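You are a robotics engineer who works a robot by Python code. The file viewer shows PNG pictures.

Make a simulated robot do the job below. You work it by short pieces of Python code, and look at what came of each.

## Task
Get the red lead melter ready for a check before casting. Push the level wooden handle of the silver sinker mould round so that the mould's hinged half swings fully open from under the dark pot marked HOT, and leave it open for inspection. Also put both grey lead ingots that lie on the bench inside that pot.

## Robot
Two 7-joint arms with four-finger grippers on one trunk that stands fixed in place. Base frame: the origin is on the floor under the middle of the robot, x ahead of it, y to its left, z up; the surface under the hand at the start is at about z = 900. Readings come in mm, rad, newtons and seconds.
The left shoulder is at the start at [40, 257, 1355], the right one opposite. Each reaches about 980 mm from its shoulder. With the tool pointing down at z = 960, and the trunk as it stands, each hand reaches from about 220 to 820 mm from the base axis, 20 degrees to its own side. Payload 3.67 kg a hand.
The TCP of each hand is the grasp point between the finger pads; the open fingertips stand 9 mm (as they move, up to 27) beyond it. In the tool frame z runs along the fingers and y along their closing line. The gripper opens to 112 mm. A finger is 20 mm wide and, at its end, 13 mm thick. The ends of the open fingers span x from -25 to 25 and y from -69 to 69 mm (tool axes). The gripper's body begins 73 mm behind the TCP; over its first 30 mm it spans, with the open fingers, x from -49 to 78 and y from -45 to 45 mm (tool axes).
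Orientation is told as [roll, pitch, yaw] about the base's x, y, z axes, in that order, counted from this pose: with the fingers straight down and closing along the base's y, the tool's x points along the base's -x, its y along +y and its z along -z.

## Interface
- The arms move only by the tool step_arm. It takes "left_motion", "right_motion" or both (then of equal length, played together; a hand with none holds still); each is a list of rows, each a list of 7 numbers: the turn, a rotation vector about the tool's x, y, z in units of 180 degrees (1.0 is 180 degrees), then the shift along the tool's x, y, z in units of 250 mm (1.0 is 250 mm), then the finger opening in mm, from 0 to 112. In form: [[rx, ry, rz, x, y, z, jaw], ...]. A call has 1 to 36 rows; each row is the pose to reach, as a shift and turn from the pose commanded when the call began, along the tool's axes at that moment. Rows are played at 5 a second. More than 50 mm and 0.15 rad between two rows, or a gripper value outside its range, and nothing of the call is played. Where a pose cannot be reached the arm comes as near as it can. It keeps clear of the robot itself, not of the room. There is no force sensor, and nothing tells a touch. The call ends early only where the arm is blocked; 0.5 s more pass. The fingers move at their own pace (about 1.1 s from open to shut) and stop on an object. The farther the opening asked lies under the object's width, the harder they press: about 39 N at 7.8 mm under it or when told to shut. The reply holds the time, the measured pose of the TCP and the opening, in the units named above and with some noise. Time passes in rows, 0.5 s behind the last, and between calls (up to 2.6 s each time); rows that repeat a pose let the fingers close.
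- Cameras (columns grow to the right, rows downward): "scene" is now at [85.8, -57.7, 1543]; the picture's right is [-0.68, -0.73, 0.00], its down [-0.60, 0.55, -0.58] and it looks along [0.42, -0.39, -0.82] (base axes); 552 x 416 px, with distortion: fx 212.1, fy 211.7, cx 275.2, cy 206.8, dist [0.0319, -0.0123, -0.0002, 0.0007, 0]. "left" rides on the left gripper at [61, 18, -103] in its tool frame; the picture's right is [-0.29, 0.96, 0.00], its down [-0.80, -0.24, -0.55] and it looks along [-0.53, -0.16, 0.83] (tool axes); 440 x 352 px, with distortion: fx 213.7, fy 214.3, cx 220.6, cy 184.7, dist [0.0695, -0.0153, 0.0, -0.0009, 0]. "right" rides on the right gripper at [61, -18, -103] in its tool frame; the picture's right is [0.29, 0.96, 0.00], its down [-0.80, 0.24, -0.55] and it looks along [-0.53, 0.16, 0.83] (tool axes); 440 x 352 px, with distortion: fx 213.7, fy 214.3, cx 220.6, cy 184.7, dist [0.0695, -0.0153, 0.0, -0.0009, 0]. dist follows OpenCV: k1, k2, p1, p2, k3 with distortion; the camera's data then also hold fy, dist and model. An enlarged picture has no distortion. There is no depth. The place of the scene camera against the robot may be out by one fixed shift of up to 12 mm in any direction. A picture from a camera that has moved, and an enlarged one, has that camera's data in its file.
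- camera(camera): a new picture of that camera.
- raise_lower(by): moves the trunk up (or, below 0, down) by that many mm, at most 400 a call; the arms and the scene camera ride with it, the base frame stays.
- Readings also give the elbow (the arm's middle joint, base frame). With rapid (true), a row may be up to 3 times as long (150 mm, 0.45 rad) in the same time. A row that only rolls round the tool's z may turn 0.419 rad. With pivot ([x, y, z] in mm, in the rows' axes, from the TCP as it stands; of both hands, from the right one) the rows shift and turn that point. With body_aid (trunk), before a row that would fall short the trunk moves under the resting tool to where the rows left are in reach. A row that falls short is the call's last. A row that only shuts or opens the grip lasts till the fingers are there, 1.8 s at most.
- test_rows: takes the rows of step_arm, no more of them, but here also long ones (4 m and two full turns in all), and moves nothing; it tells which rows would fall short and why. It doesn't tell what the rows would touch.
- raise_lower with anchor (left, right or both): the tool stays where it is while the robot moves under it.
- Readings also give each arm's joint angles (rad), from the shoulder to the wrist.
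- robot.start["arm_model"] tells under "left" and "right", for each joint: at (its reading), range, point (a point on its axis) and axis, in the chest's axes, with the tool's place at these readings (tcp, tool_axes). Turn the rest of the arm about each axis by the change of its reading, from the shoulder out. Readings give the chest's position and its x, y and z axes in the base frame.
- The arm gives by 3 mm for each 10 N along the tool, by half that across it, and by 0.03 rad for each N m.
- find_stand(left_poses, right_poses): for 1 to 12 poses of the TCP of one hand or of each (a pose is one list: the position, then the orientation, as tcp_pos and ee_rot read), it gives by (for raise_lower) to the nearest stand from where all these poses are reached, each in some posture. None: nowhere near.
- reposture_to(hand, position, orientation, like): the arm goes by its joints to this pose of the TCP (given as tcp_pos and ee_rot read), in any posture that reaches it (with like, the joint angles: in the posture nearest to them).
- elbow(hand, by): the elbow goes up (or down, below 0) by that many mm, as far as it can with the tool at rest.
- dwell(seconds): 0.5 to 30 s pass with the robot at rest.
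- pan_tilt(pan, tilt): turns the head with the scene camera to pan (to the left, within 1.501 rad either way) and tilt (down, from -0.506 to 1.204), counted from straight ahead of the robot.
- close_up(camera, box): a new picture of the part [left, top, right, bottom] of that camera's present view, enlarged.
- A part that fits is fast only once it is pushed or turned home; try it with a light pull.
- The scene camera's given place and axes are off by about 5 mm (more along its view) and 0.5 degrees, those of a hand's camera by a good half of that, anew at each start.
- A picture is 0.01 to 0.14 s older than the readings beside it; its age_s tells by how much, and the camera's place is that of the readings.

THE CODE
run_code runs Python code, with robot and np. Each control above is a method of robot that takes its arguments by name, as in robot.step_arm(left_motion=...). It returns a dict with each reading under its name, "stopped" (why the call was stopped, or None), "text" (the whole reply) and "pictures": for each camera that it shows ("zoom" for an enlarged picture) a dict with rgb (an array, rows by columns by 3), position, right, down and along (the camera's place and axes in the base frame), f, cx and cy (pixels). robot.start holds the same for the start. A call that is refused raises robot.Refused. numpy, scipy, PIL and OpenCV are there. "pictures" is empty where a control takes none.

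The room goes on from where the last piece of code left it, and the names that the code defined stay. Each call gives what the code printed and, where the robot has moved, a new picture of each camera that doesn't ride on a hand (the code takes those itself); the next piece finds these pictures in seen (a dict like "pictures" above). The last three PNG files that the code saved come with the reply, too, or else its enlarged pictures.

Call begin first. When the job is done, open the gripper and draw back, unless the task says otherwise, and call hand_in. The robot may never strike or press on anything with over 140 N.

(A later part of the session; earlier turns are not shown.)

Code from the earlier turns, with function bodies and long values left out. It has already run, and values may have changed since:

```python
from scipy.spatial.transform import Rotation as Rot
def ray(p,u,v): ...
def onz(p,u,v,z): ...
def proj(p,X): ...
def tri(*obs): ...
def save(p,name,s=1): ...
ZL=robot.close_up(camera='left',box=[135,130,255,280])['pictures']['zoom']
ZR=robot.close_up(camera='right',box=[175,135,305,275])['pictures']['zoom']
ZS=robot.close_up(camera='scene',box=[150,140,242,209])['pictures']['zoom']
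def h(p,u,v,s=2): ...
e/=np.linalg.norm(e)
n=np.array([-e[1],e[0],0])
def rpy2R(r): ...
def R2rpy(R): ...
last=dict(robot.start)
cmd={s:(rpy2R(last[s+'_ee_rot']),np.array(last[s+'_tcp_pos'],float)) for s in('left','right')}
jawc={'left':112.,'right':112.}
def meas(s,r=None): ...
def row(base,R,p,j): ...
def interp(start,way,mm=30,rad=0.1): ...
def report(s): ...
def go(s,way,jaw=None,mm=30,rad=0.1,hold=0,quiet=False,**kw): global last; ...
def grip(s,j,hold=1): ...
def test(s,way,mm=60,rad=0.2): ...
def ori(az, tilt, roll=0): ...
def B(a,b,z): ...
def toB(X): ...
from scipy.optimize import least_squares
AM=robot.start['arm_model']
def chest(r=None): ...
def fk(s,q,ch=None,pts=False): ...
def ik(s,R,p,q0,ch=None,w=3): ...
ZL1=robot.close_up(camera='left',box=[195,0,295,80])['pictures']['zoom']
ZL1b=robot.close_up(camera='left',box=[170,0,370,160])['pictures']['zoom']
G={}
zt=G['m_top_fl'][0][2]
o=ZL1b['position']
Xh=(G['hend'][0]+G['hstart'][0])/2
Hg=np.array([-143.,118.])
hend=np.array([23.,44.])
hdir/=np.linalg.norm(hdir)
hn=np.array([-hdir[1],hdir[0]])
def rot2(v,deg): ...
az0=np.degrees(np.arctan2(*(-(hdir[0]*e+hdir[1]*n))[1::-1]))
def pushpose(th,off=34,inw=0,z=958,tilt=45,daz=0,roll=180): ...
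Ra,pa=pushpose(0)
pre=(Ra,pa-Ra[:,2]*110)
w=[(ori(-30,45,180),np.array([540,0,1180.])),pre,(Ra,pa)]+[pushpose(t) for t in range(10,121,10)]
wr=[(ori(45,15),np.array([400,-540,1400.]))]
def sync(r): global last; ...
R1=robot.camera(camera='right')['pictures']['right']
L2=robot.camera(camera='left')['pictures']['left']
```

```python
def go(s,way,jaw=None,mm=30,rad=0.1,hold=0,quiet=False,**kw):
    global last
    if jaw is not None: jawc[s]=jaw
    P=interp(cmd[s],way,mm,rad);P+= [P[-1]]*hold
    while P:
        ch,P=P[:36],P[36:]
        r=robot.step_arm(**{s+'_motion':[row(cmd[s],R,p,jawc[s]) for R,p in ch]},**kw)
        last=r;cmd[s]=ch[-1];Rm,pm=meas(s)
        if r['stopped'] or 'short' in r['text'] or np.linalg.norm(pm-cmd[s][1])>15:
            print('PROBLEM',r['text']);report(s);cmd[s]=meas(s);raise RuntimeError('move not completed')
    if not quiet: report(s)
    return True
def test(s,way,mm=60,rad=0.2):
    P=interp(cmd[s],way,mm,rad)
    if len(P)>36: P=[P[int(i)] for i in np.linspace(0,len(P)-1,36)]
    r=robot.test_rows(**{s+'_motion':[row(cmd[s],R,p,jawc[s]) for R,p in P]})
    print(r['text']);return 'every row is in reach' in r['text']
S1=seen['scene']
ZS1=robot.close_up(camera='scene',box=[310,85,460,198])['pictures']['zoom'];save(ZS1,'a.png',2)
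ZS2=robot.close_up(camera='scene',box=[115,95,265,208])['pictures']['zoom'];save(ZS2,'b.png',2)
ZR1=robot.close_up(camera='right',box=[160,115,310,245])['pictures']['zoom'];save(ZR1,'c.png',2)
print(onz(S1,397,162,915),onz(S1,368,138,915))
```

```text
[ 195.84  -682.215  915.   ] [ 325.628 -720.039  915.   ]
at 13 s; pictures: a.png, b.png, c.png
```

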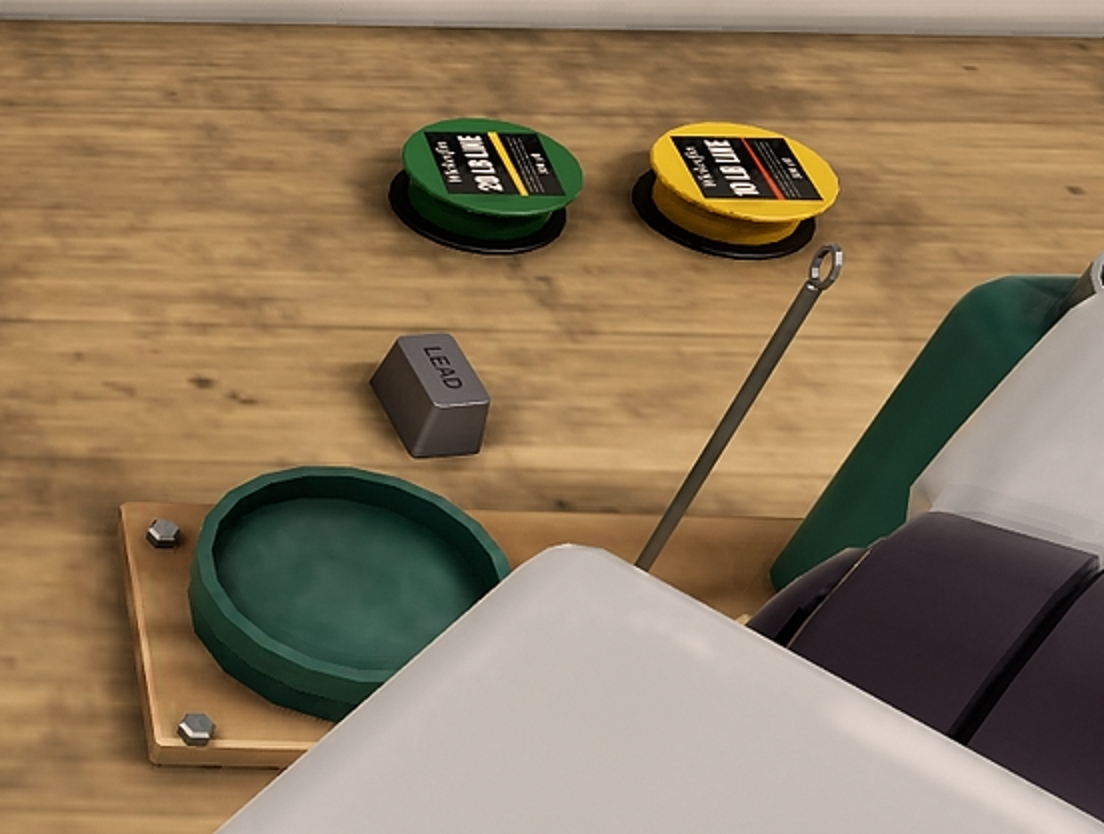

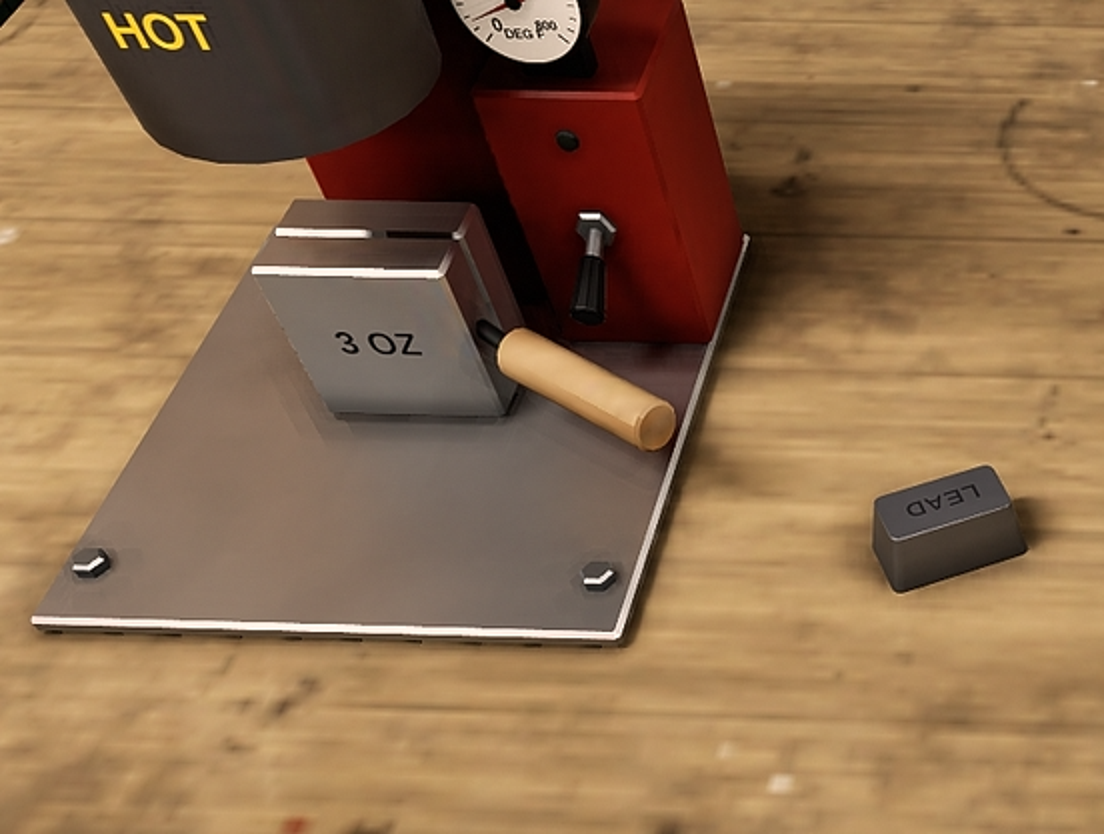

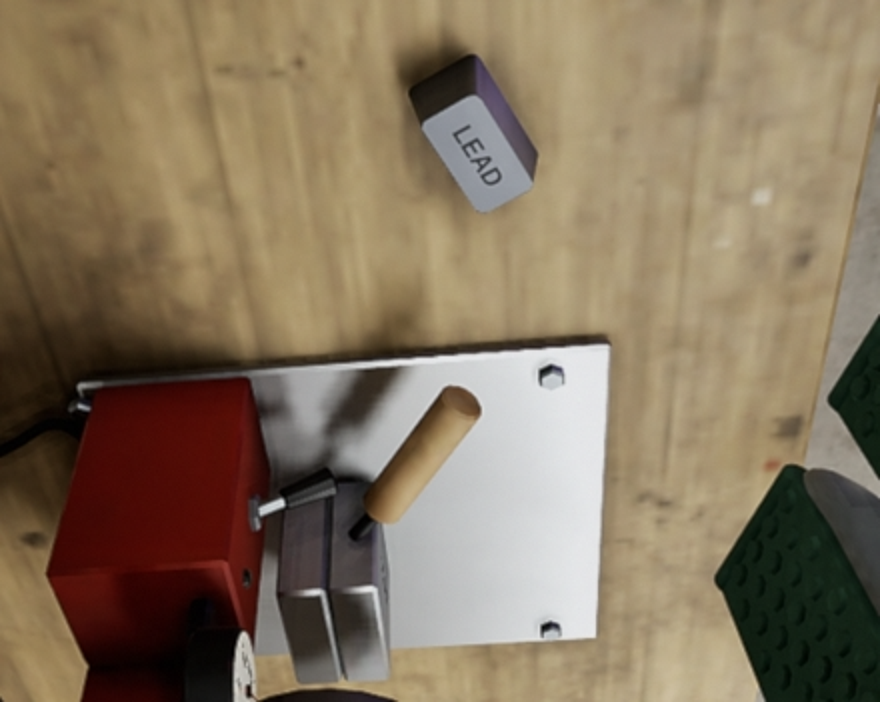

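```python
OBS=[]
def ob(name,cam,p,u,v,s=2): OBS.append((name,cam,p,(u+.5)/s-.5,(v+.5)/s-.5))
for nm,uv in dict(boltR=(343,76),boltL=(631,215),plateFR=(342,27),plateFL=(671,188),hend=(270,151),mtfr=(364,296),mtfl=(475,343),m2fr=(350,326),sw=(294,262),lamp=(254,355)).items(): ob(nm,'left',ZL,*uv)
for nm,uv in dict(boltR=(528,87),boltL=(644,323),plateFR=(562,44),plateFL=(685,320),hend=(451,118),mtfr=(445,291),m2fr=(408,307),sw=(383,221),lamp=(331,298),box=(301,277)).items(): ob(nm,'right',ZR,*uv)
for nm,uv in dict(boltR=(720,776),boltL=(32,757),hend=(802,584),mtfr=(511,377),mtfl=(253,369),m2fr=(528,315),sw=(700,408),lamp=(678,187),box=(779,137)).items(): ob(nm,'scene',ZS,*uv)
for nm,uv in dict(boltR=(631,227),boltL=(324,518),plateFR=(692,251),plateFL=(344,578),hend=(616,80)).items(): ob(nm,'left',ZL1b,*uv)
for nm,uv in dict(mtfr=(566,200),mtfl=(318,436),m2fr=(488,145),sw=(660,138)).items(): ob(nm,'left',ZL1,*uv)
for nm,uv in dict(boltR=(597,572),boltL=(90,558),plateFR=(620,636),plateFL=(33,620),hend=(657,427),mtfr=(441,274),mtfl=(253,270),m2fr=(459,237),sw=(588,315),lamp=(567,140),box=(640,96),i1a=(889,541),i1b=(1010,502),i1c=(990,463),i1d=(873,500)).items(): ob(nm,'scene',ZS2,*uv)
for nm,uv in dict(boltR=(552,379),boltL=(551,631),plateFR=(609,344),plateFL=(596,637),hend=(461,405),mtfr=(375,589),mtfl=(388,679),m2fr=(323,592),sw=(330,482),lamp=(246,578),box=(231,562),i1a=(535,184),i1b=(476,94),i1c=(420,124),i1d=(481,214)).items(): ob(nm,'right',ZR1,*uv)
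CAL={c:np.zeros(6) for c in('left','right','scene')}
def cor(p,cam,c=None):
    c=CAL[cam] if c is None else c
    M=np.array([p['right'],p['down'],p['along']],float).T
    q=dict(p);q['position']=np.array(p['position'])+M@c[3:]
    M=M@Rot.from_rotvec(c[:3]).as_matrix();q['right'],q['down'],q['along']=M.T
    return q
def bundle(verbose=True):
    names=[k for k in dict.fromkeys(o[0] for o in OBS) if sum(o[0]==k for o in OBS)>1]
    X0=[tri(*[(cor(o[2],o[1]),o[3],o[4]) for o in OBS if o[0]==k])[0] for k in names]
    cams=['left','right','scene'];ob_=[o for o in OBS if o[0] in names]
    rays=[]
    for o in ob_:
        p=o[2];M=np.array([p['right'],p['down'],p['along']],float).T;oo,d=ray(p,o[3],o[4]);rays.append((oo,M,M.T@d))
    def f(x):
        res=[];Rc=[Rot.from_rotvec(x[6*i:6*i+3]).as_matrix() for i in range(3)]
        for o,(oo,M,dc) in zip(ob_,rays):
            i=cams.index(o[1]);X=x[18+3*names.index(o[0]):][:3]
            v=Rc[i].T@(M.T@(X-oo)-x[6*i+3:6*i+6]);res+=list((v/np.linalg.norm(v)-dc)/0.003)
        for i,(sr,st) in enumerate([(0.005,3),(0.005,3),(0.009,8)]): res+=list(x[6*i:6*i+3]/sr)+list(x[6*i+3:6*i+6]/st)
        return np.array(res)
    r=least_squares(f,np.r_[np.concatenate([CAL[c] for c in cams]),np.ravel(X0)],loss='soft_l1',x_scale='jac')
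    for i,c in enumerate(cams): CAL[c]=r.x[6*i:6*i+6]
    P={k:r.x[18+3*i:21+3*i] for i,k in enumerate(names)}
    if verbose:
        print({k:np.r_[np.degrees(v[:3]),v[3:]].round(2) for k,v in CAL.items()},'rms',np.sqrt(np.mean(r.fun**2)))
        for k in names: print(k,P[k].round(1),toB(P[k]),tri(*[(cor(o[2],o[1]),o[3],o[4]) for o in OBS if o[0]==k])[1])
    return P
PT=bundle()
```

```text
{'left': array([-0.01, -0.25, -0.05, -2.6 ,  0.47,  0.4 ]), 'right': array([ 0.25,  0.03,  0.26, -2.35, -1.27, -2.11]), 'scene': array([ 0.02, -0.01,  0.15,  0.2 ,  9.37,  2.72])} rms 0.3004477633076082
boltR [ 576.7 -190.1  909.8] [  3.8   0.5 909.8] [2.4, 0.9, 0.5, 0.8, 0.7, 0.5]
boltL [726.3 -41.5 908.4] [-207.     1.5  908.4] [0.6, 0.5, 0.1, 0.9, 1.3, 1.2]
plateFR [ 546.9 -179.3  902.6] [ 17.2 -28.1 902.6] [0.8, 0.2, 0.5, 1.2, 0.7]
plateFL [716.2 -10.9 903.4] [-221.6  -27.2  903.4] [0.9, 1.8, 0.4, 0.1, 0.9]
hend [ 592.3 -238.8  948.5] [ 27.3  46.  948.5] [1.9, 1.2, 1.5, 1.8, 0.9, 1.1]
mtfr [ 691.2 -210.6  981.4] [-62.6  96.1 981.4] [0.3, 0.6, 1.1, 0.3, 0.6, 0.6]
mtfl [ 746.8 -155.7  981.2] [-140.6   96.7  981.2] [0.6, 0.8, 0.3, 0.4, 0.4]
m2fr [ 710.  -228.5  981.2] [-63.1 122.  981.2] [0.8, 0.6, 0.6, 0.2, 0.3, 0.4]
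sw [ 670.8 -255.9  951.1] [-16.  113.7 951.1] [1.4, 0.9, 0.5, 0.5, 0.6, 0.7]
lamp [ 696.8 -282.  1008.5] [ -15.9  150.5 1008.5] [0.6, 0.7, 0.6, 0.6, 0.7]
box [ 671.4 -306.4 1028.8] [  19.3  149.7 1028.8] [2.0, 0.4, 0.4, 1.6]
i1a [ 496.6 -282.   923.3] [125.5   8.8 923.3] [1.0, 1.0]
i1b [ 480.4 -330.7  925.3] [171.4  31.7 925.3] [0.2, 0.2]
i1c [ 504.3 -339.4  925.5] [160.6  54.7 925.5] [0.1, 0.1]
i1d [ 520.7 -290.6  924.6] [114.5  31.9 924.6] [0.1, 0.1]
at 13 s; pictures: none, as the robot has not moved
```

```python
c=cor(ZS1,'scene')
for z in (1000,1030,1060,1090): print(z,onz(*h(c,826,265),z),onz(*h(c,640,570),z-130),onz(*h(c,1020,280),z))
wr=[(ori(0,0),np.array([400,-560,1380.]))]
if test('right',wr): go('right',wr,mm=35)
Hg=np.array([-142.,121.]);hend=np.array([27.,46.])
def pushpose(th,off=36,inw=5,z=960,tilt=45,daz=None,roll=180):
    if daz is None: daz=np.interp(th,[0,20,80,120],[-7,0,0,20])
    p=Hg+rot2(hend+off*hn-inw*hdir-Hg,-th)
    return ori(az0-th+daz,tilt,roll),B(p[0],p[1],z)
Ra,pa=pushpose(0)
pre=(Ra,pa-Ra[:,2]*90)
wa=[(ori(-20,45,180),np.array([510,-80,1110.])),pre]
test('left',wa+[(Ra,pa)]+[pushpose(t) for t in range(10,121,10)],mm=150,rad=0.4)
```

```text
1000 [ 209.341 -772.466 1000.   ] [ 200.404 -724.719  870.   ] [ 151.124 -819.881 1000.   ]
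1030 [ 199.003 -714.842 1030.   ] [ 193.26  -684.774  900.   ] [ 145.447 -758.462 1030.   ]
1060 [ 188.665 -657.219 1060.   ] [ 186.116 -644.829  930.   ] [ 139.77  -697.043 1060.   ]
1090 [ 178.328 -599.595 1090.   ] [ 178.972 -604.884  960.   ] [ 134.092 -635.623 1090.   ]
right hand would fall short: row 2, 3 (row 2: joint 6, 7 at its end (1 is at the shoulder); short by 58.0 mm and 0.14 rad; another posture of the arm reaches the last pose; with body_aid the robot looks for a place from which the rows are in reach)
every row is in reach
at 13 s; pictures: scene
```

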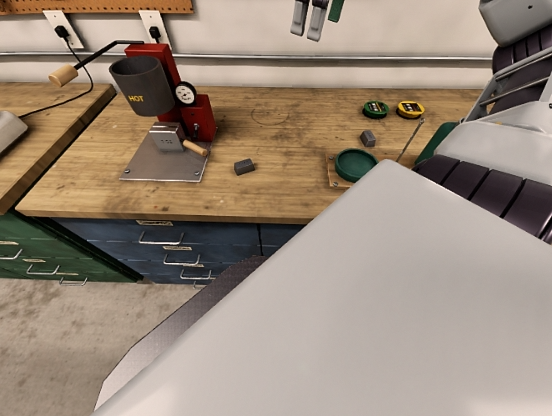

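```python
for wr in ([(ori(0,20),np.array([420,-480,1270.])),(ori(-10,30),np.array([470,-590,1320.]))],):
    if test('right',wr): go('right',wr,mm=35);break
```

```text
every row is in reach
right t 15.0 pos [ 470.9 -590.6 1319.6] err [ 0.9 -0.6 -0.4] rerr [-0.003  0.002  0.007] jaw 111.8 elbow [65.8, -603.9, 1238.4] q [-0.117, 1.639, 0.876, 1.689, -1.574, 1.817, -2.845] stop None
at 15 s; pictures: scene
```

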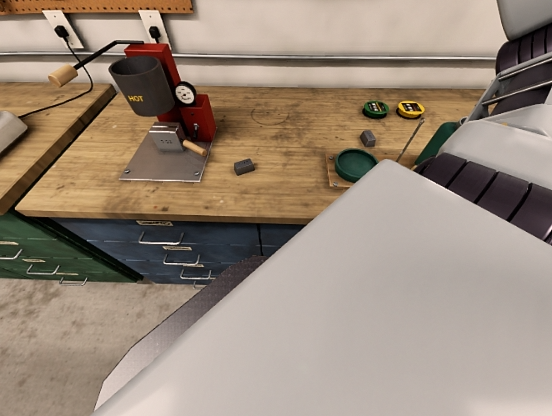

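```python
go('left',wa,mm=30,rad=0.1)
def shot(s,name=None,sc=2):
    p=robot.camera(camera=s)['pictures'][s]
    save(p,name or s[0]+'.png',sc);return p
def zoom(s,box,name,sc=2):
    p=robot.close_up(camera=s,box=[int(x) for x in box])['pictures']['zoom'];save(p,name,sc);return p
L3=shot('left')
print(proj(cor(L3,'left'),PT['hend'])*2,proj(cor(L3,'left'),PT['sw'])*2,proj(cor(L3,'left'),pa)*2)
Z=zoom('scene',[130,60,310,196],'a.png')
```

```text
left t 18.9 pos [ 541.6 -279.3 1020. ] err [ 0.1 -1.  -3.6] rerr [-0.002  0.001  0.004] jaw 0.1 elbow [352.0, 99.7, 1258.7] q [1.81, -0.365, -1.805, 1.269, -2.046, 1.47, 1.799] stop None
[386.432 295.979] [402.391 139.103] [447.04  247.083]
at 19 s; pictures: scene, l.png, a.png
```

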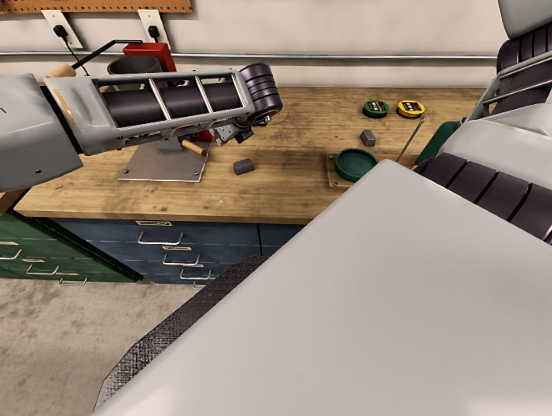

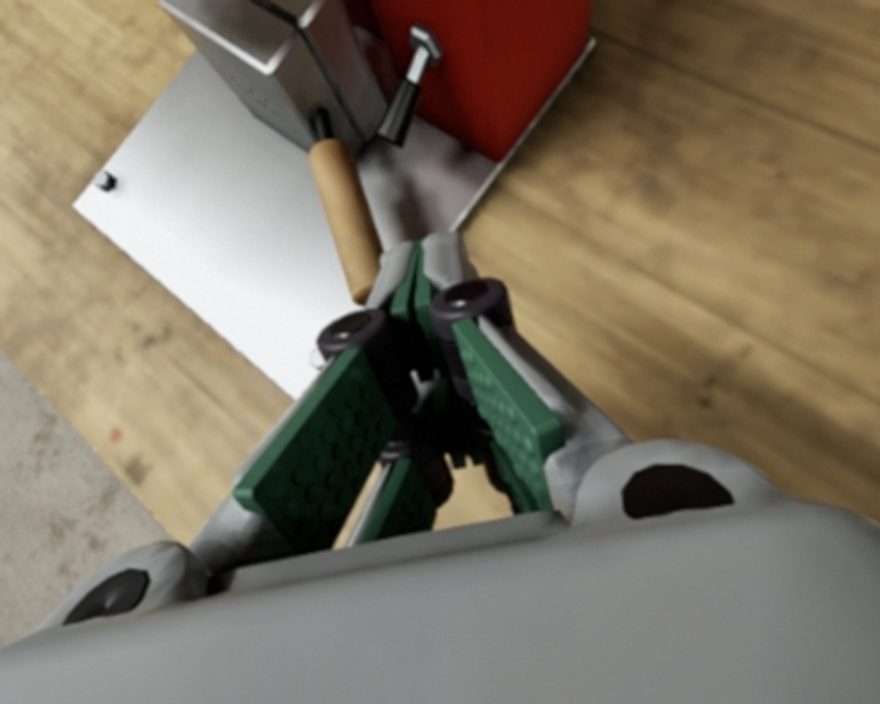

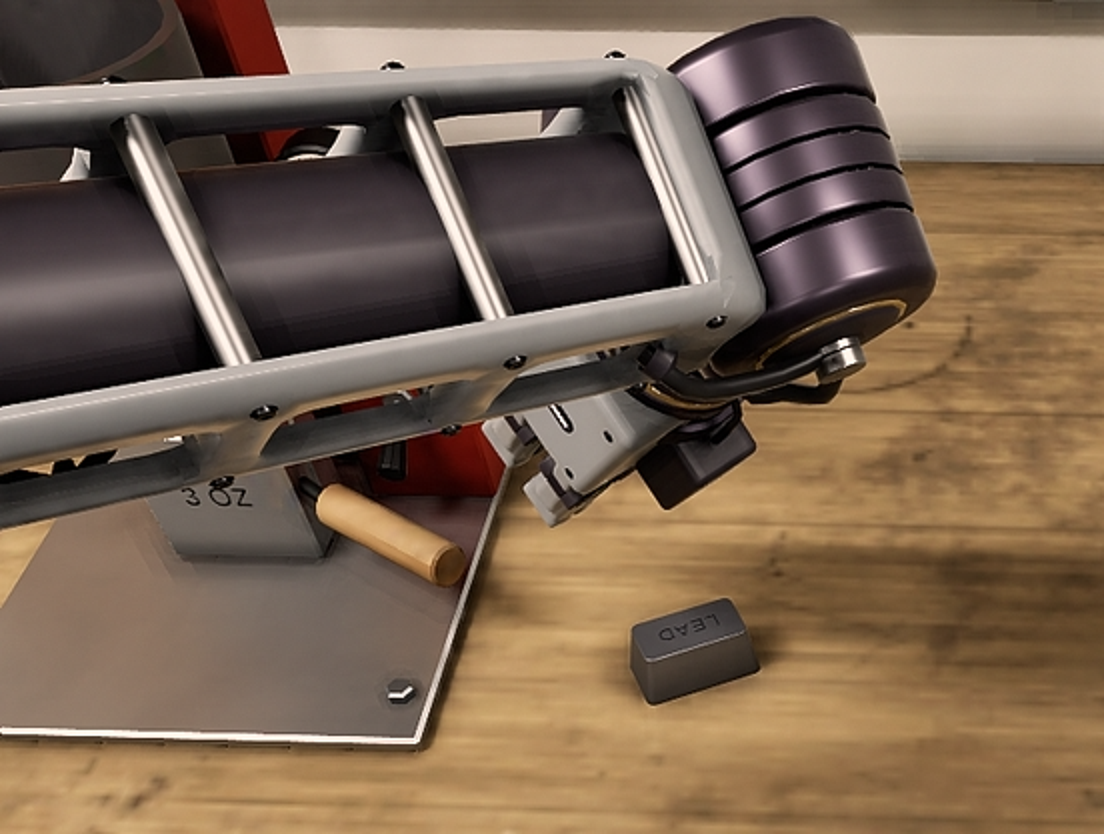

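```python
def resync(s): cmd[s]=meas(s)
def intool(p,s,u,v,axis,val,r=None):
    R,t=meas(s,r);o,d=ray(cor(p,s),u,v);o=R.T@(o-t);d=R.T@d
    return o+d*(val-o[axis])/d[axis]
for uv in [(420,241),(386,250),(460,233),(320,345),(507,295)]: print(uv,intool(L3,'left',uv[0]/2,uv[1]/2,0,25))
resync('left')
go('left',[(Ra,pa-Ra[:,2]*35)],mm=12)
L4=shot('left')
Z=zoom('scene',[150,100,270,190],'a.png')
```

```text
(420, 241) [25.    -3.285 28.517]
(386, 250) [ 25.    -14.647  29.921]
(460, 233) [25.     9.364 24.231]
(320, 345) [ 25.    -23.009 -25.054]
(507, 295) [ 25.     17.349 -25.452]
left t 20.3 pos [ 581.8 -274.2  983.6] err [ 1.6  0.7 -1.1] rerr [ 0.003  0.002 -0.002] jaw 0.1 elbow [353.7, 101.3, 1237.1] q [1.744, -0.37, -1.868, 1.173, -2.08, 1.379, 1.752] stop None
at 20 s; pictures: scene, l.png, a.png
```

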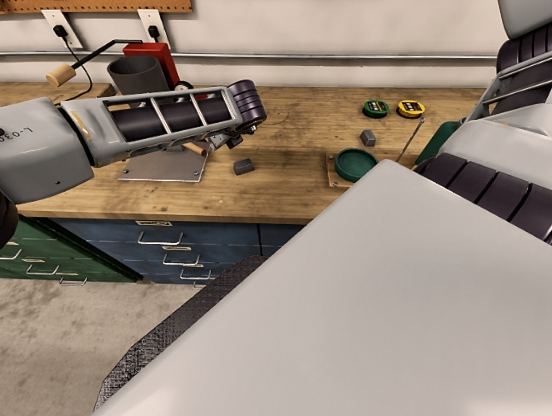

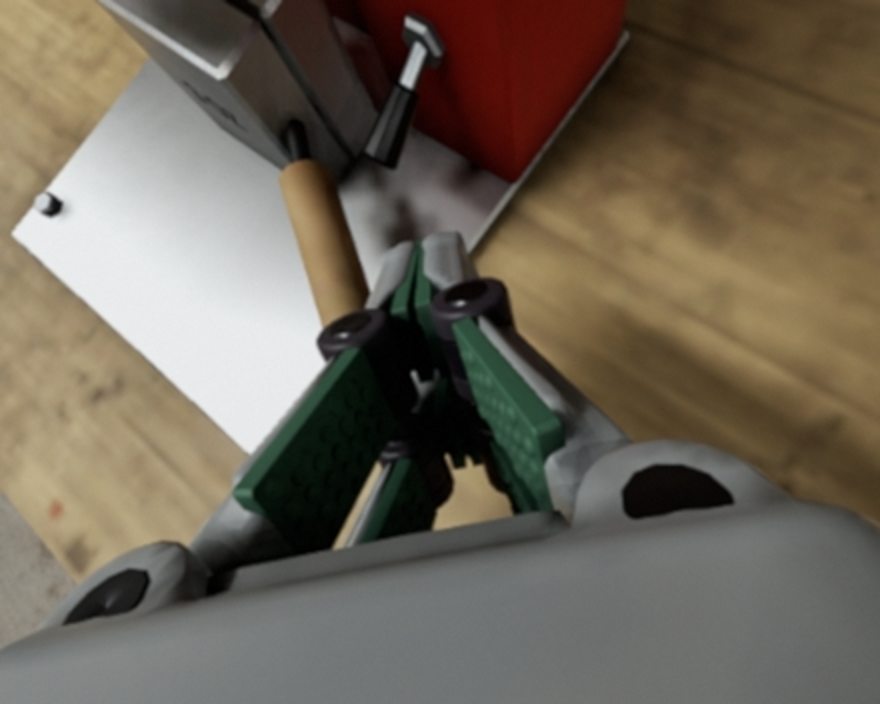

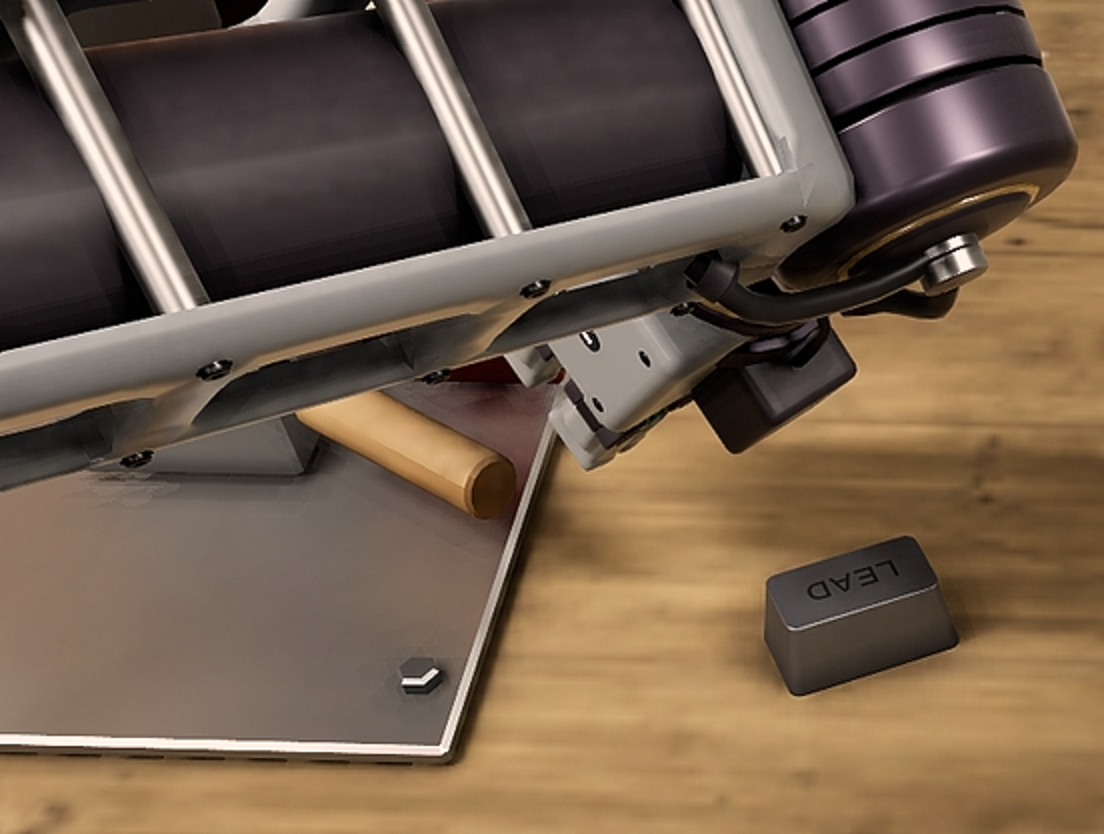

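```python
go('left',[(Ra,pa)],mm=10)
L5=shot('left','l0.png')
for t0,t1 in((0,10),(10,22)):
    go('left',[pushpose(t) for t in np.arange(t0+2,t1+.1,2)],mm=20)
L6=shot('left')
Z6=zoom('scene',[120,100,240,190],'a.png')
```

```text
left t 21.7 pos [ 604.  -275.2  961.9] err [-0.9 -2.4  1.9] rerr [ 0.001  0.002 -0.006] jaw 0.1 elbow [354.9, 92.4, 1219.8] q [1.695, -0.393, -1.902, 1.075, -2.098, 1.321, 1.714] stop None
left t 23.1 pos [ 589.8 -243.6  962.4] err [ 0.  -0.2  2.4] rerr [ 0.001  0.    -0.003] jaw 0.1 elbow [369.9, 143.9, 1241.8] q [1.744, -0.239, -1.906, 1.332, -2.136, 1.279, 1.735] stop None
left t 24.7 pos [ 577.9 -204.9  962.1] err [-0.8  0.6  2.1] rerr [ 0.005  0.002 -0.002] jaw 0.1 elbow [381.4, 203.9, 1261.0] q [1.792, -0.073, -1.932, 1.567, -2.182, 1.182, 1.707] stop None
at 25 s; pictures: scene, l0.png, l.png, a.png
```

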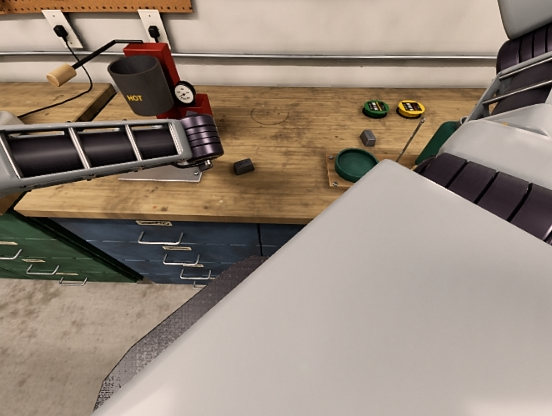

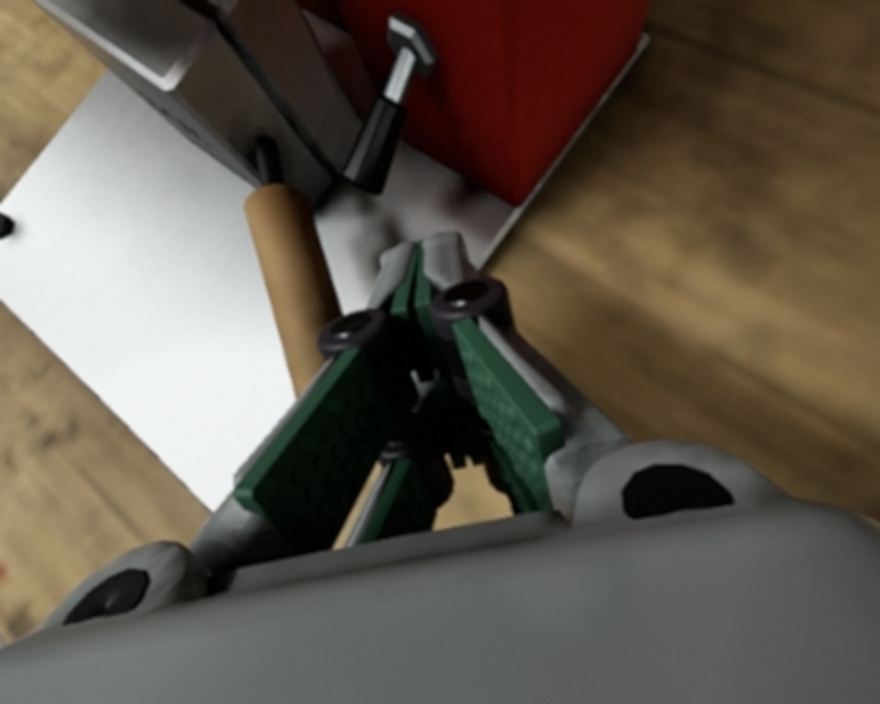

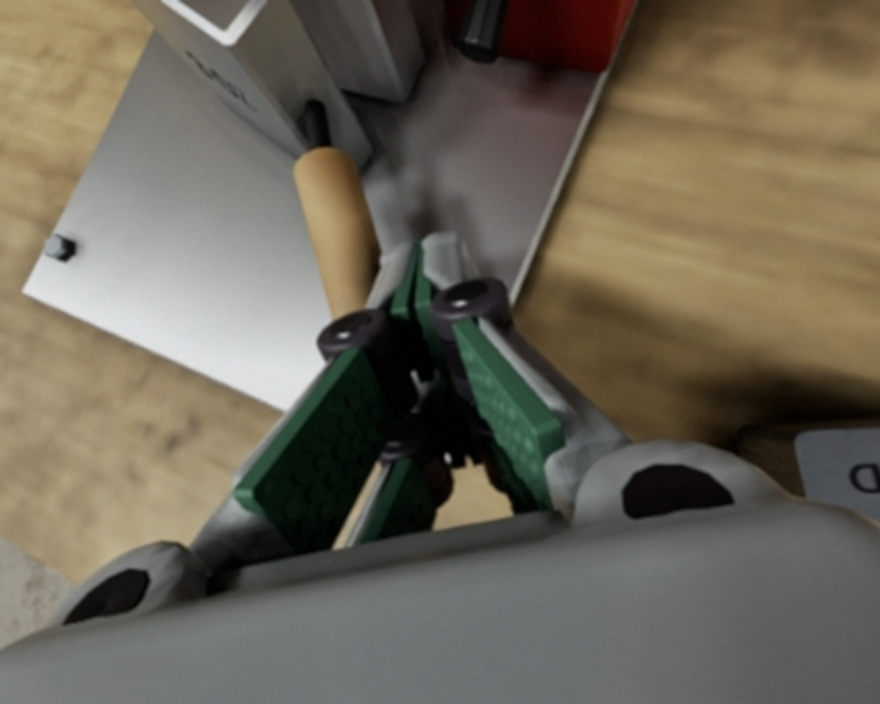

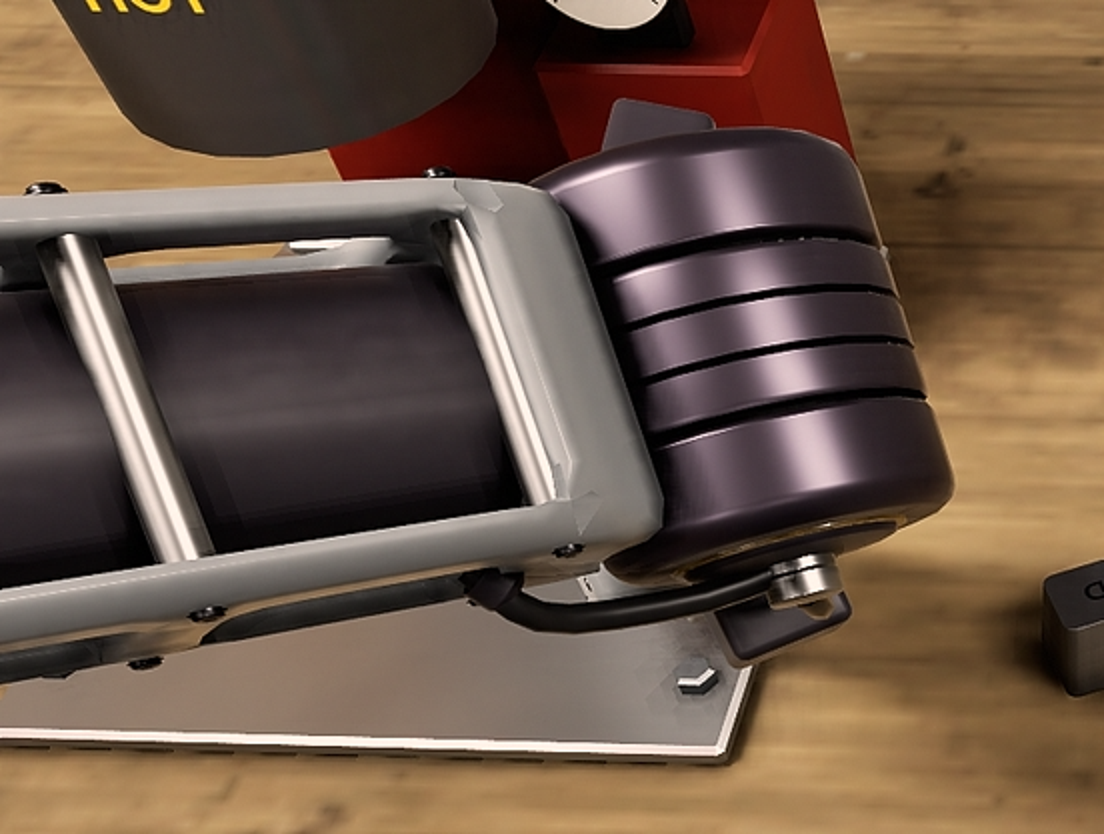

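```python
def door(p,cam,u,v,s=2):
    X=toB(onz(*h(cor(p,cam),u,v,s),981.));d=X[:2]-Hg;d0=toB(PT['mtfr'])[:2]-Hg
    print('corner',X,'r',np.linalg.norm(d).round(1),'r0',np.linalg.norm(d0).round(1),'angle',np.degrees(np.arctan2(d0[1],d0[0])-np.arctan2(d[1],d[0])).round(1))
door(L5,'left',168,88);door(L6,'left',229,43)
TH=22
def tang(th):
    v=rot2(np.array([hend[1]-Hg[1],-(hend[0]-Hg[0])])*1.,-th);v/=np.linalg.norm(v);return v[0]*e+v[1]*n
def push_to(t1,step=2,lim=2.2):
    global TH
    while TH<t1-1e-6:
        TH=min(t1,TH+step)
        go('left',[pushpose(TH)],mm=5,quiet=True)
        R,p=meas('left');Rc,pc=cmd['left'];lag=(pc-p)@tang(TH)
        re=Rc.T@Rot.from_matrix(R@Rc.T).as_rotvec()
        print(TH,'lag %.1f'%lag,'err',(p-pc).round(1),'rerr tool',re.round(3))
        if lag>lim or np.linalg.norm(re)>0.02: print('resistance');return False
    return True
push_to(50)
L7=shot('left')
```

```text
corner [-73.7  94.5 981. ] r 73.3 r0 83.2 angle 3.8
corner [-82.8  73.8 981. ] r 75.7 r0 83.2 angle 21.2
24 lag 0.6 err [-1.3 -0.6  3.5] rerr tool [-0.002 -0.001  0.002]
26 lag -1.1 err [0.2 1.1 3.6] rerr tool [ 0.002 -0.002  0.   ]
28 lag -0.8 err [-1.8  1.   3.4] rerr tool [-0.004  0.003  0.004]
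30 lag -0.7 err [-0.9  0.8  2.7] rerr tool [-0.004 -0.001  0.004]
32 lag 0.7 err [-0.8 -0.6  2.6] rerr tool [-0.006 -0.001  0.002]
34 lag 1.1 err [-1.8 -0.7  3.3] rerr tool [0.001 0.003 0.005]
36 lag 0.2 err [-2.6  0.5  2.9] rerr tool [-0.003 -0.002  0.001]
38 lag 1.2 err [-1.8 -0.7  2.5] rerr tool [-0.002 -0.005 -0.003]
40 lag 1.0 err [-0.4 -0.9  2.7] rerr tool [-0.    -0.006 -0.003]
42 lag -0.8 err [-0.8  1.2  2.2] rerr tool [ 0.    -0.001 -0.   ]
44 lag -0.5 err [-1.1  1.1  2.2] rerr tool [ 0.002 -0.003 -0.003]
46 lag -0.8 err [-1.2  1.4  3. ] rerr tool [ 0.002 -0.004  0.002]
48 lag -0.2 err [-2.   1.2  2.9] rerr tool [-0.001 -0.005 -0.001]
50 lag -0.4 err [-1.  1.  2.] rerr tool [-0.002 -0.003  0.001]
at 36 s; pictures: scene, l.png
```

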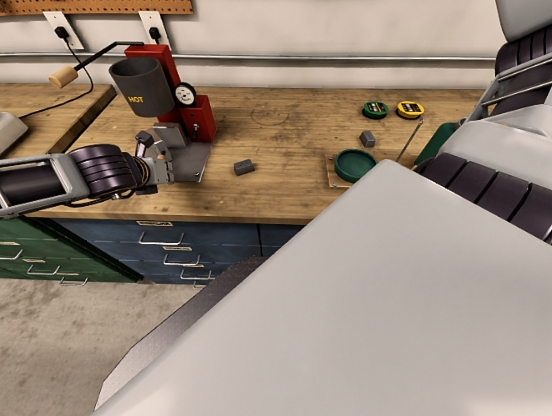

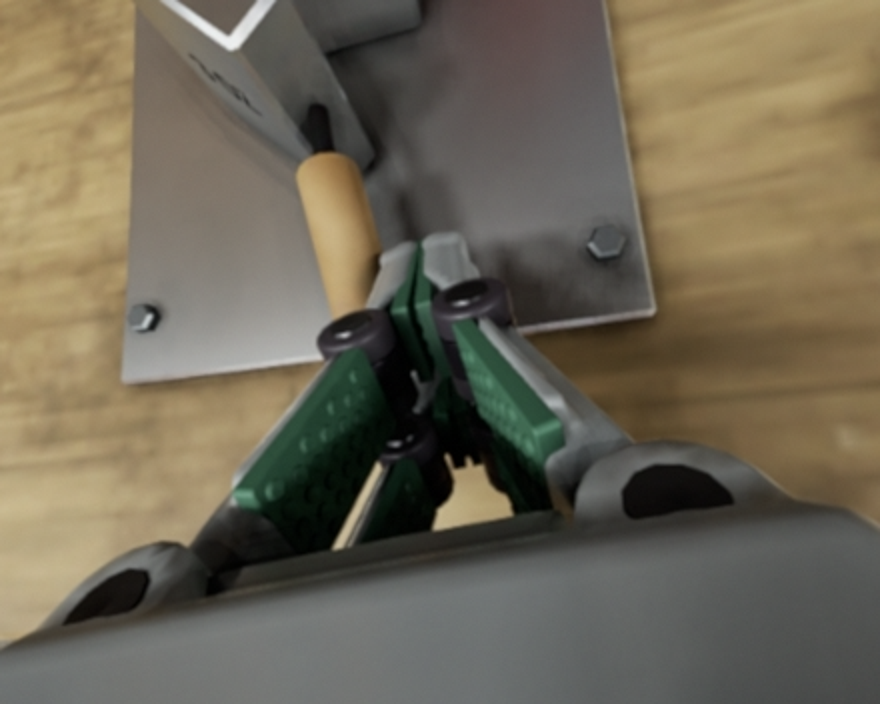

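```python
push_to(80,lim=2.4)
L8=shot('left')
Z8=zoom('scene',[100,100,220,190],'a.png')
```

```text
52 lag -0.9 err [0.1 1.  2.3] rerr tool [-0.    -0.005 -0.005]
54 lag -0.3 err [-1.9  1.6  2.2] rerr tool [ 0.    -0.007  0.002]
56 lag 0.1 err [-1.3  0.8  2.7] rerr tool [-0.001 -0.002  0.   ]
58 lag -0.5 err [ 1.8 -0.8  2.6] rerr tool [-0.001 -0.    -0.   ]
60 lag -0.6 err [ 2.9 -1.6  3.2] rerr tool [ 0.002 -0.003 -0.002]
62 lag -1.5 err [ 2.6 -0.3  3.4] rerr tool [-0.004  0.001  0.003]
64 lag -1.5 err [ 2.9 -0.7  4.3] rerr tool [ 0.003 -0.002 -0.003]
66 lag -0.9 err [ 1.6 -0.4  2.5] rerr tool [ 0.001  0.005 -0.001]
68 lag -0.2 err [ 1.6 -1.5  2.6] rerr tool [-0.002 -0.001 -0.001]
70 lag -0.7 err [ 2.7 -2.   4. ] rerr tool [ 0.001 -0.003 -0.001]
72 lag -2.1 err [ 2.8 -0.1  4.2] rerr tool [-0.002 -0.002  0.002]
74 lag -1.8 err [ 2.3 -0.2  1.8] rerr tool [-0.001  0.003  0.002]
76 lag -0.7 err [ 2.  -1.6  2.8] rerr tool [ 0.002  0.001 -0.001]
78 lag -1.9 err [ 3.2 -1.4  2.2] rerr tool [ 0.003 -0.001 -0.002]
80 lag -0.5 err [ 1.8 -1.9  2.6] rerr tool [-0.002 -0.     0.004]
at 48 s; pictures: scene, l.png, a.png
```

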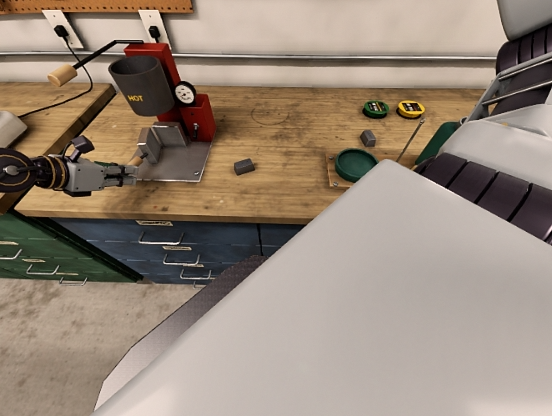

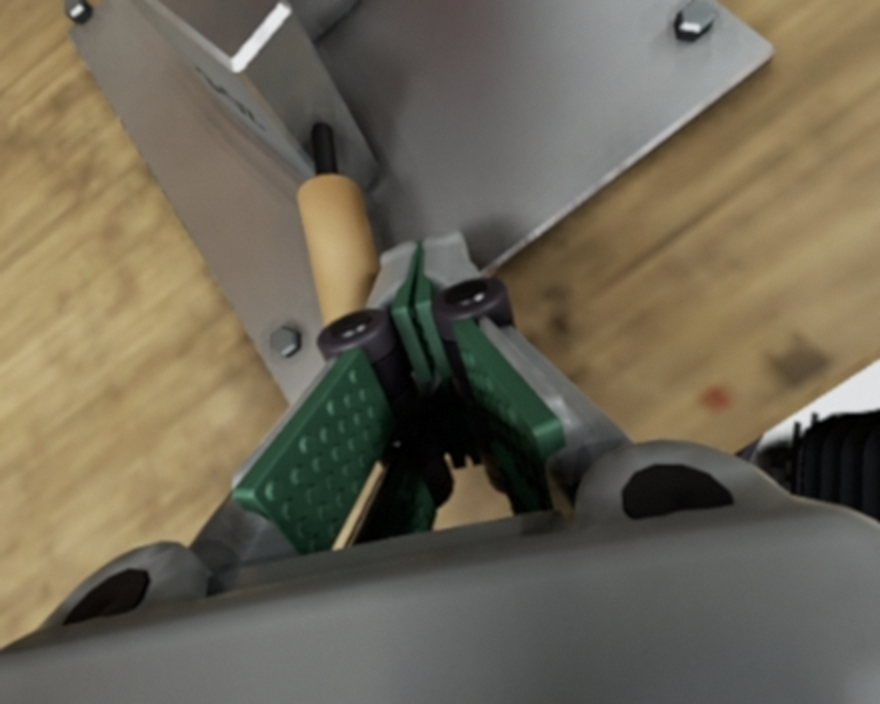

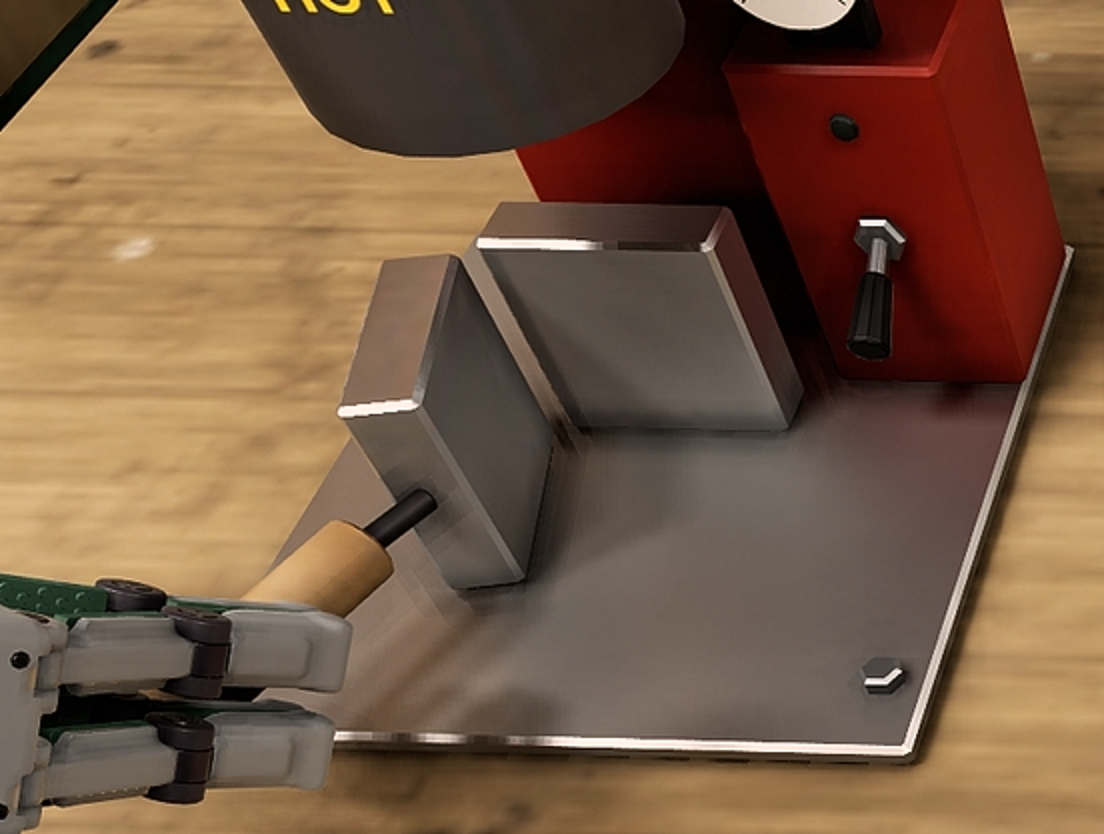

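```python
def topang(Z,inner_h,inner_t,fix_l,fix_r,z=981.):
    c=cor(Z,'scene');P=[toB(onz(*h(c,*uv),z))[:2] for uv in(inner_h,inner_t,fix_l,fix_r)]
    d=P[1]-P[0];f=P[3]-P[2]
    ang=np.degrees(np.arctan2(f[1],f[0])-np.arctan2(d[1],d[0]));print(P,'angle',ang)
    Rm=np.array([rot2([1,0],-ang),rot2([0,1],-ang)]).T
    print('hinge',np.linalg.solve(np.eye(2)-Rm,P[0]-Rm@P[2]))
topang(Z8,(457,256),(416,406),(478,243),(712,246))
Hg=np.array([-146.,121.])
go('left',[pushpose(TH)],mm=4)
push_to(100,lim=1.8)
L9=shot('left')
Z9=zoom('scene',[100,100,220,190],'a.png')
```

```text
[array([-145.4,  116. ]), array([-129.3,   39.5]), array([-141.2,  123.3]), array([-62.8, 124.5])] angle 78.9920243759861
hinge [-147.728  122.198]
left t 48.5 pos [640.9 -28.1 963.5] err [ 3.5 -1.4  3.5] rerr [-0.001 -0.002 -0.005] jaw 0.1 elbow [345.1, 429.9, 1230.6] q [1.719, 0.599, -1.923, 1.649, -1.222, 0.527, -0.34] stop None
82 lag -1.6 err [ 3.1 -2.2  2. ] rerr tool [-0.003 -0.001  0.002]
84 lag -1.5 err [ 1.9 -0.4  1.7] rerr tool [ 0.001 -0.003 -0.002]
86 lag -1.0 err [ 1.9 -1.7  2.5] rerr tool [0.001 0.004 0.001]
88 lag -2.0 err [ 2.4 -0.4  3.2] rerr tool [-0.001 -0.001  0.001]
90 lag -1.7 err [ 2.4 -1.5  3.5] rerr tool [-0.002 -0.002 -0.003]
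92 lag -1.6 err [ 2.6 -2.4  2.1] rerr tool [-0.001  0.002 -0.001]
94 lag -0.4 err [ 1.2 -2.6  2.4] rerr tool [-0.002 -0.004 -0.   ]
96 lag -0.1 err [ 0.3 -0.7  2.9] rerr tool [-0.001 -0.001 -0.001]
98 lag 1.4 err [-0.5 -3.7  2.2] rerr tool [-0.006 -0.001 -0.   ]
100 lag 5.4 err [-4.6 -4.5  2.9] rerr tool [-0.01  -0.006  0.   ]
resistance
at 56 s; pictures: scene, l.png, a.png
```

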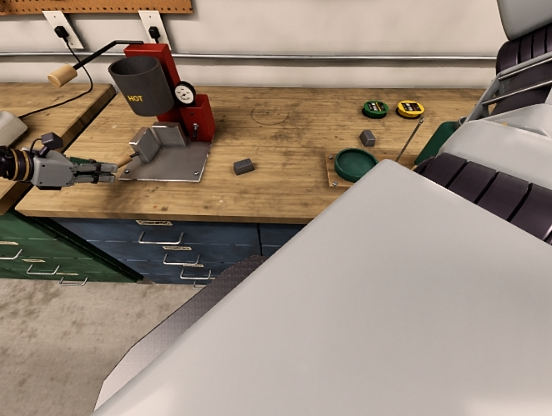

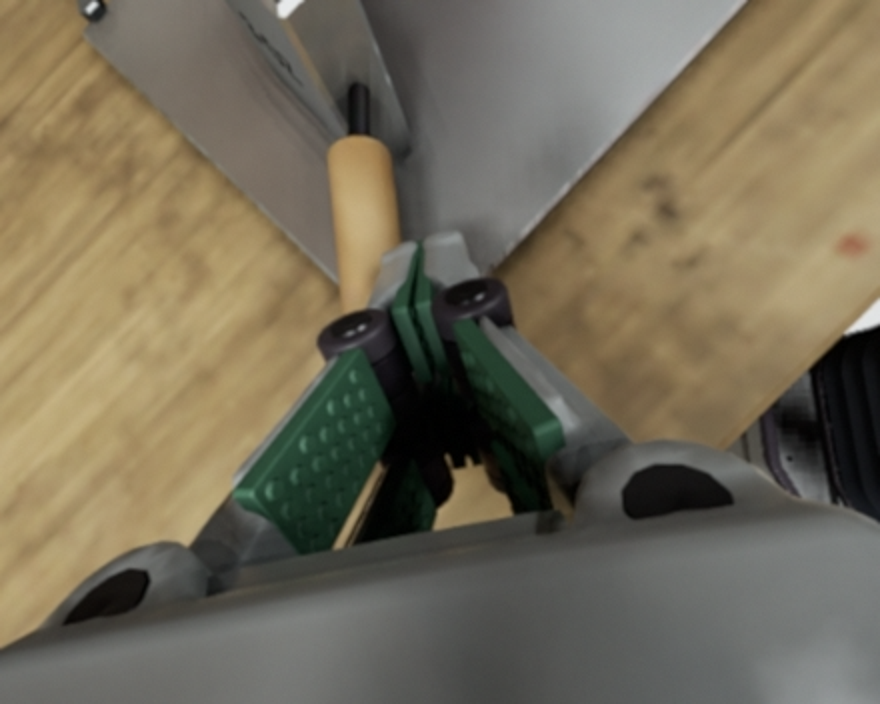

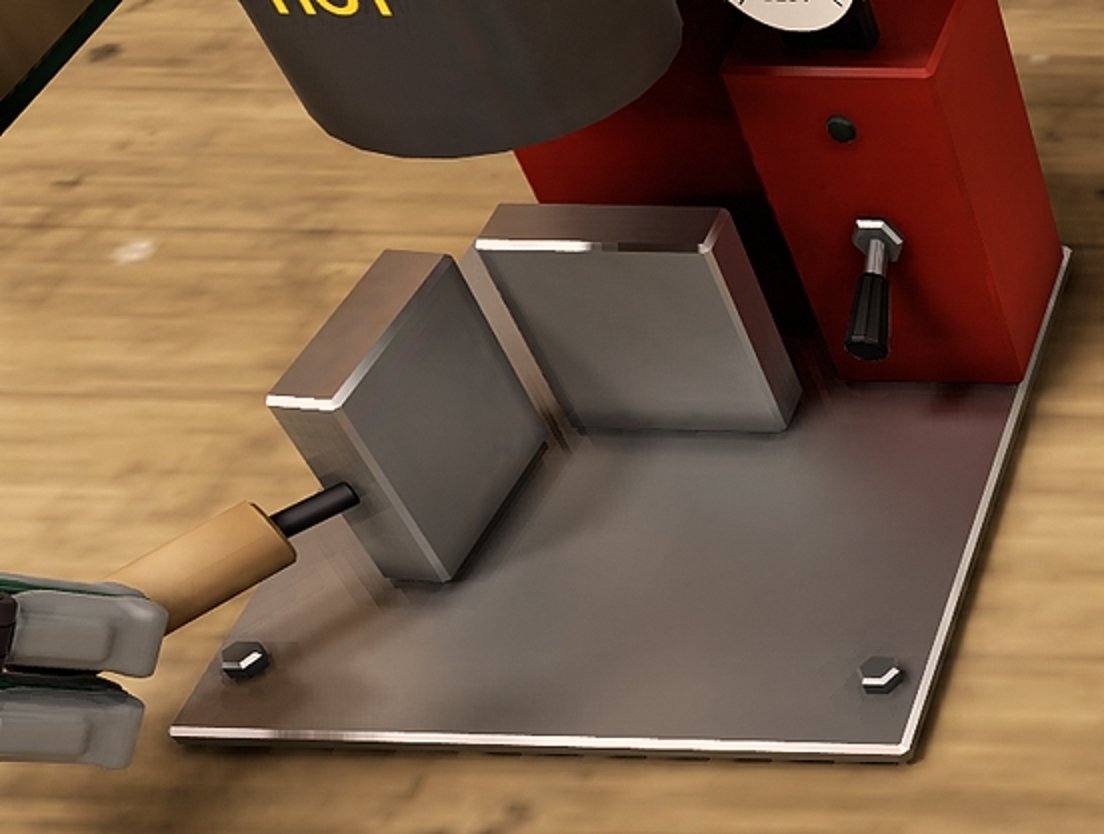

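```python
topang(Z9,(450,256),(335,404),(477,244),(710,247))
go('left',[pushpose(t) for t in (99,98,97,96,95,94,92,90)],mm=5)
Rb,pb=cmd['left']
go('left',[(Rb,pb-Rb[:,2]*90)],mm=15)
Z10=zoom('scene',[100,100,220,190],'a.png')
```

```text
[array([-147.5,  116.7]), array([-154.4,   40. ]), array([-141. ,  123.6]), array([-62.6, 124.5])] angle 95.79824479510268
hinge [-147.367  123.087]
left t 58.8 pos [666.5 -10.  962.8] err [ 2.4 -3.8  2.8] rerr [ 0.003 -0.001 -0.007] jaw 0.1 elbow [351.1, 427.8, 1203.3] q [1.59, 0.6, -1.785, 1.504, -1.107, 0.667, -0.63] stop None
left t 60.4 pos [ 647.4   52.8 1027.8] err [ 1.9 -1.9  4.2] rerr [ 0.003 -0.002 -0.006] jaw 0.1 elbow [313.2, 481.6, 1224.8] q [1.672, 0.782, -1.738, 1.641, -1.079, 0.778, -0.632] stop None
at 60 s; pictures: scene, a.png
```

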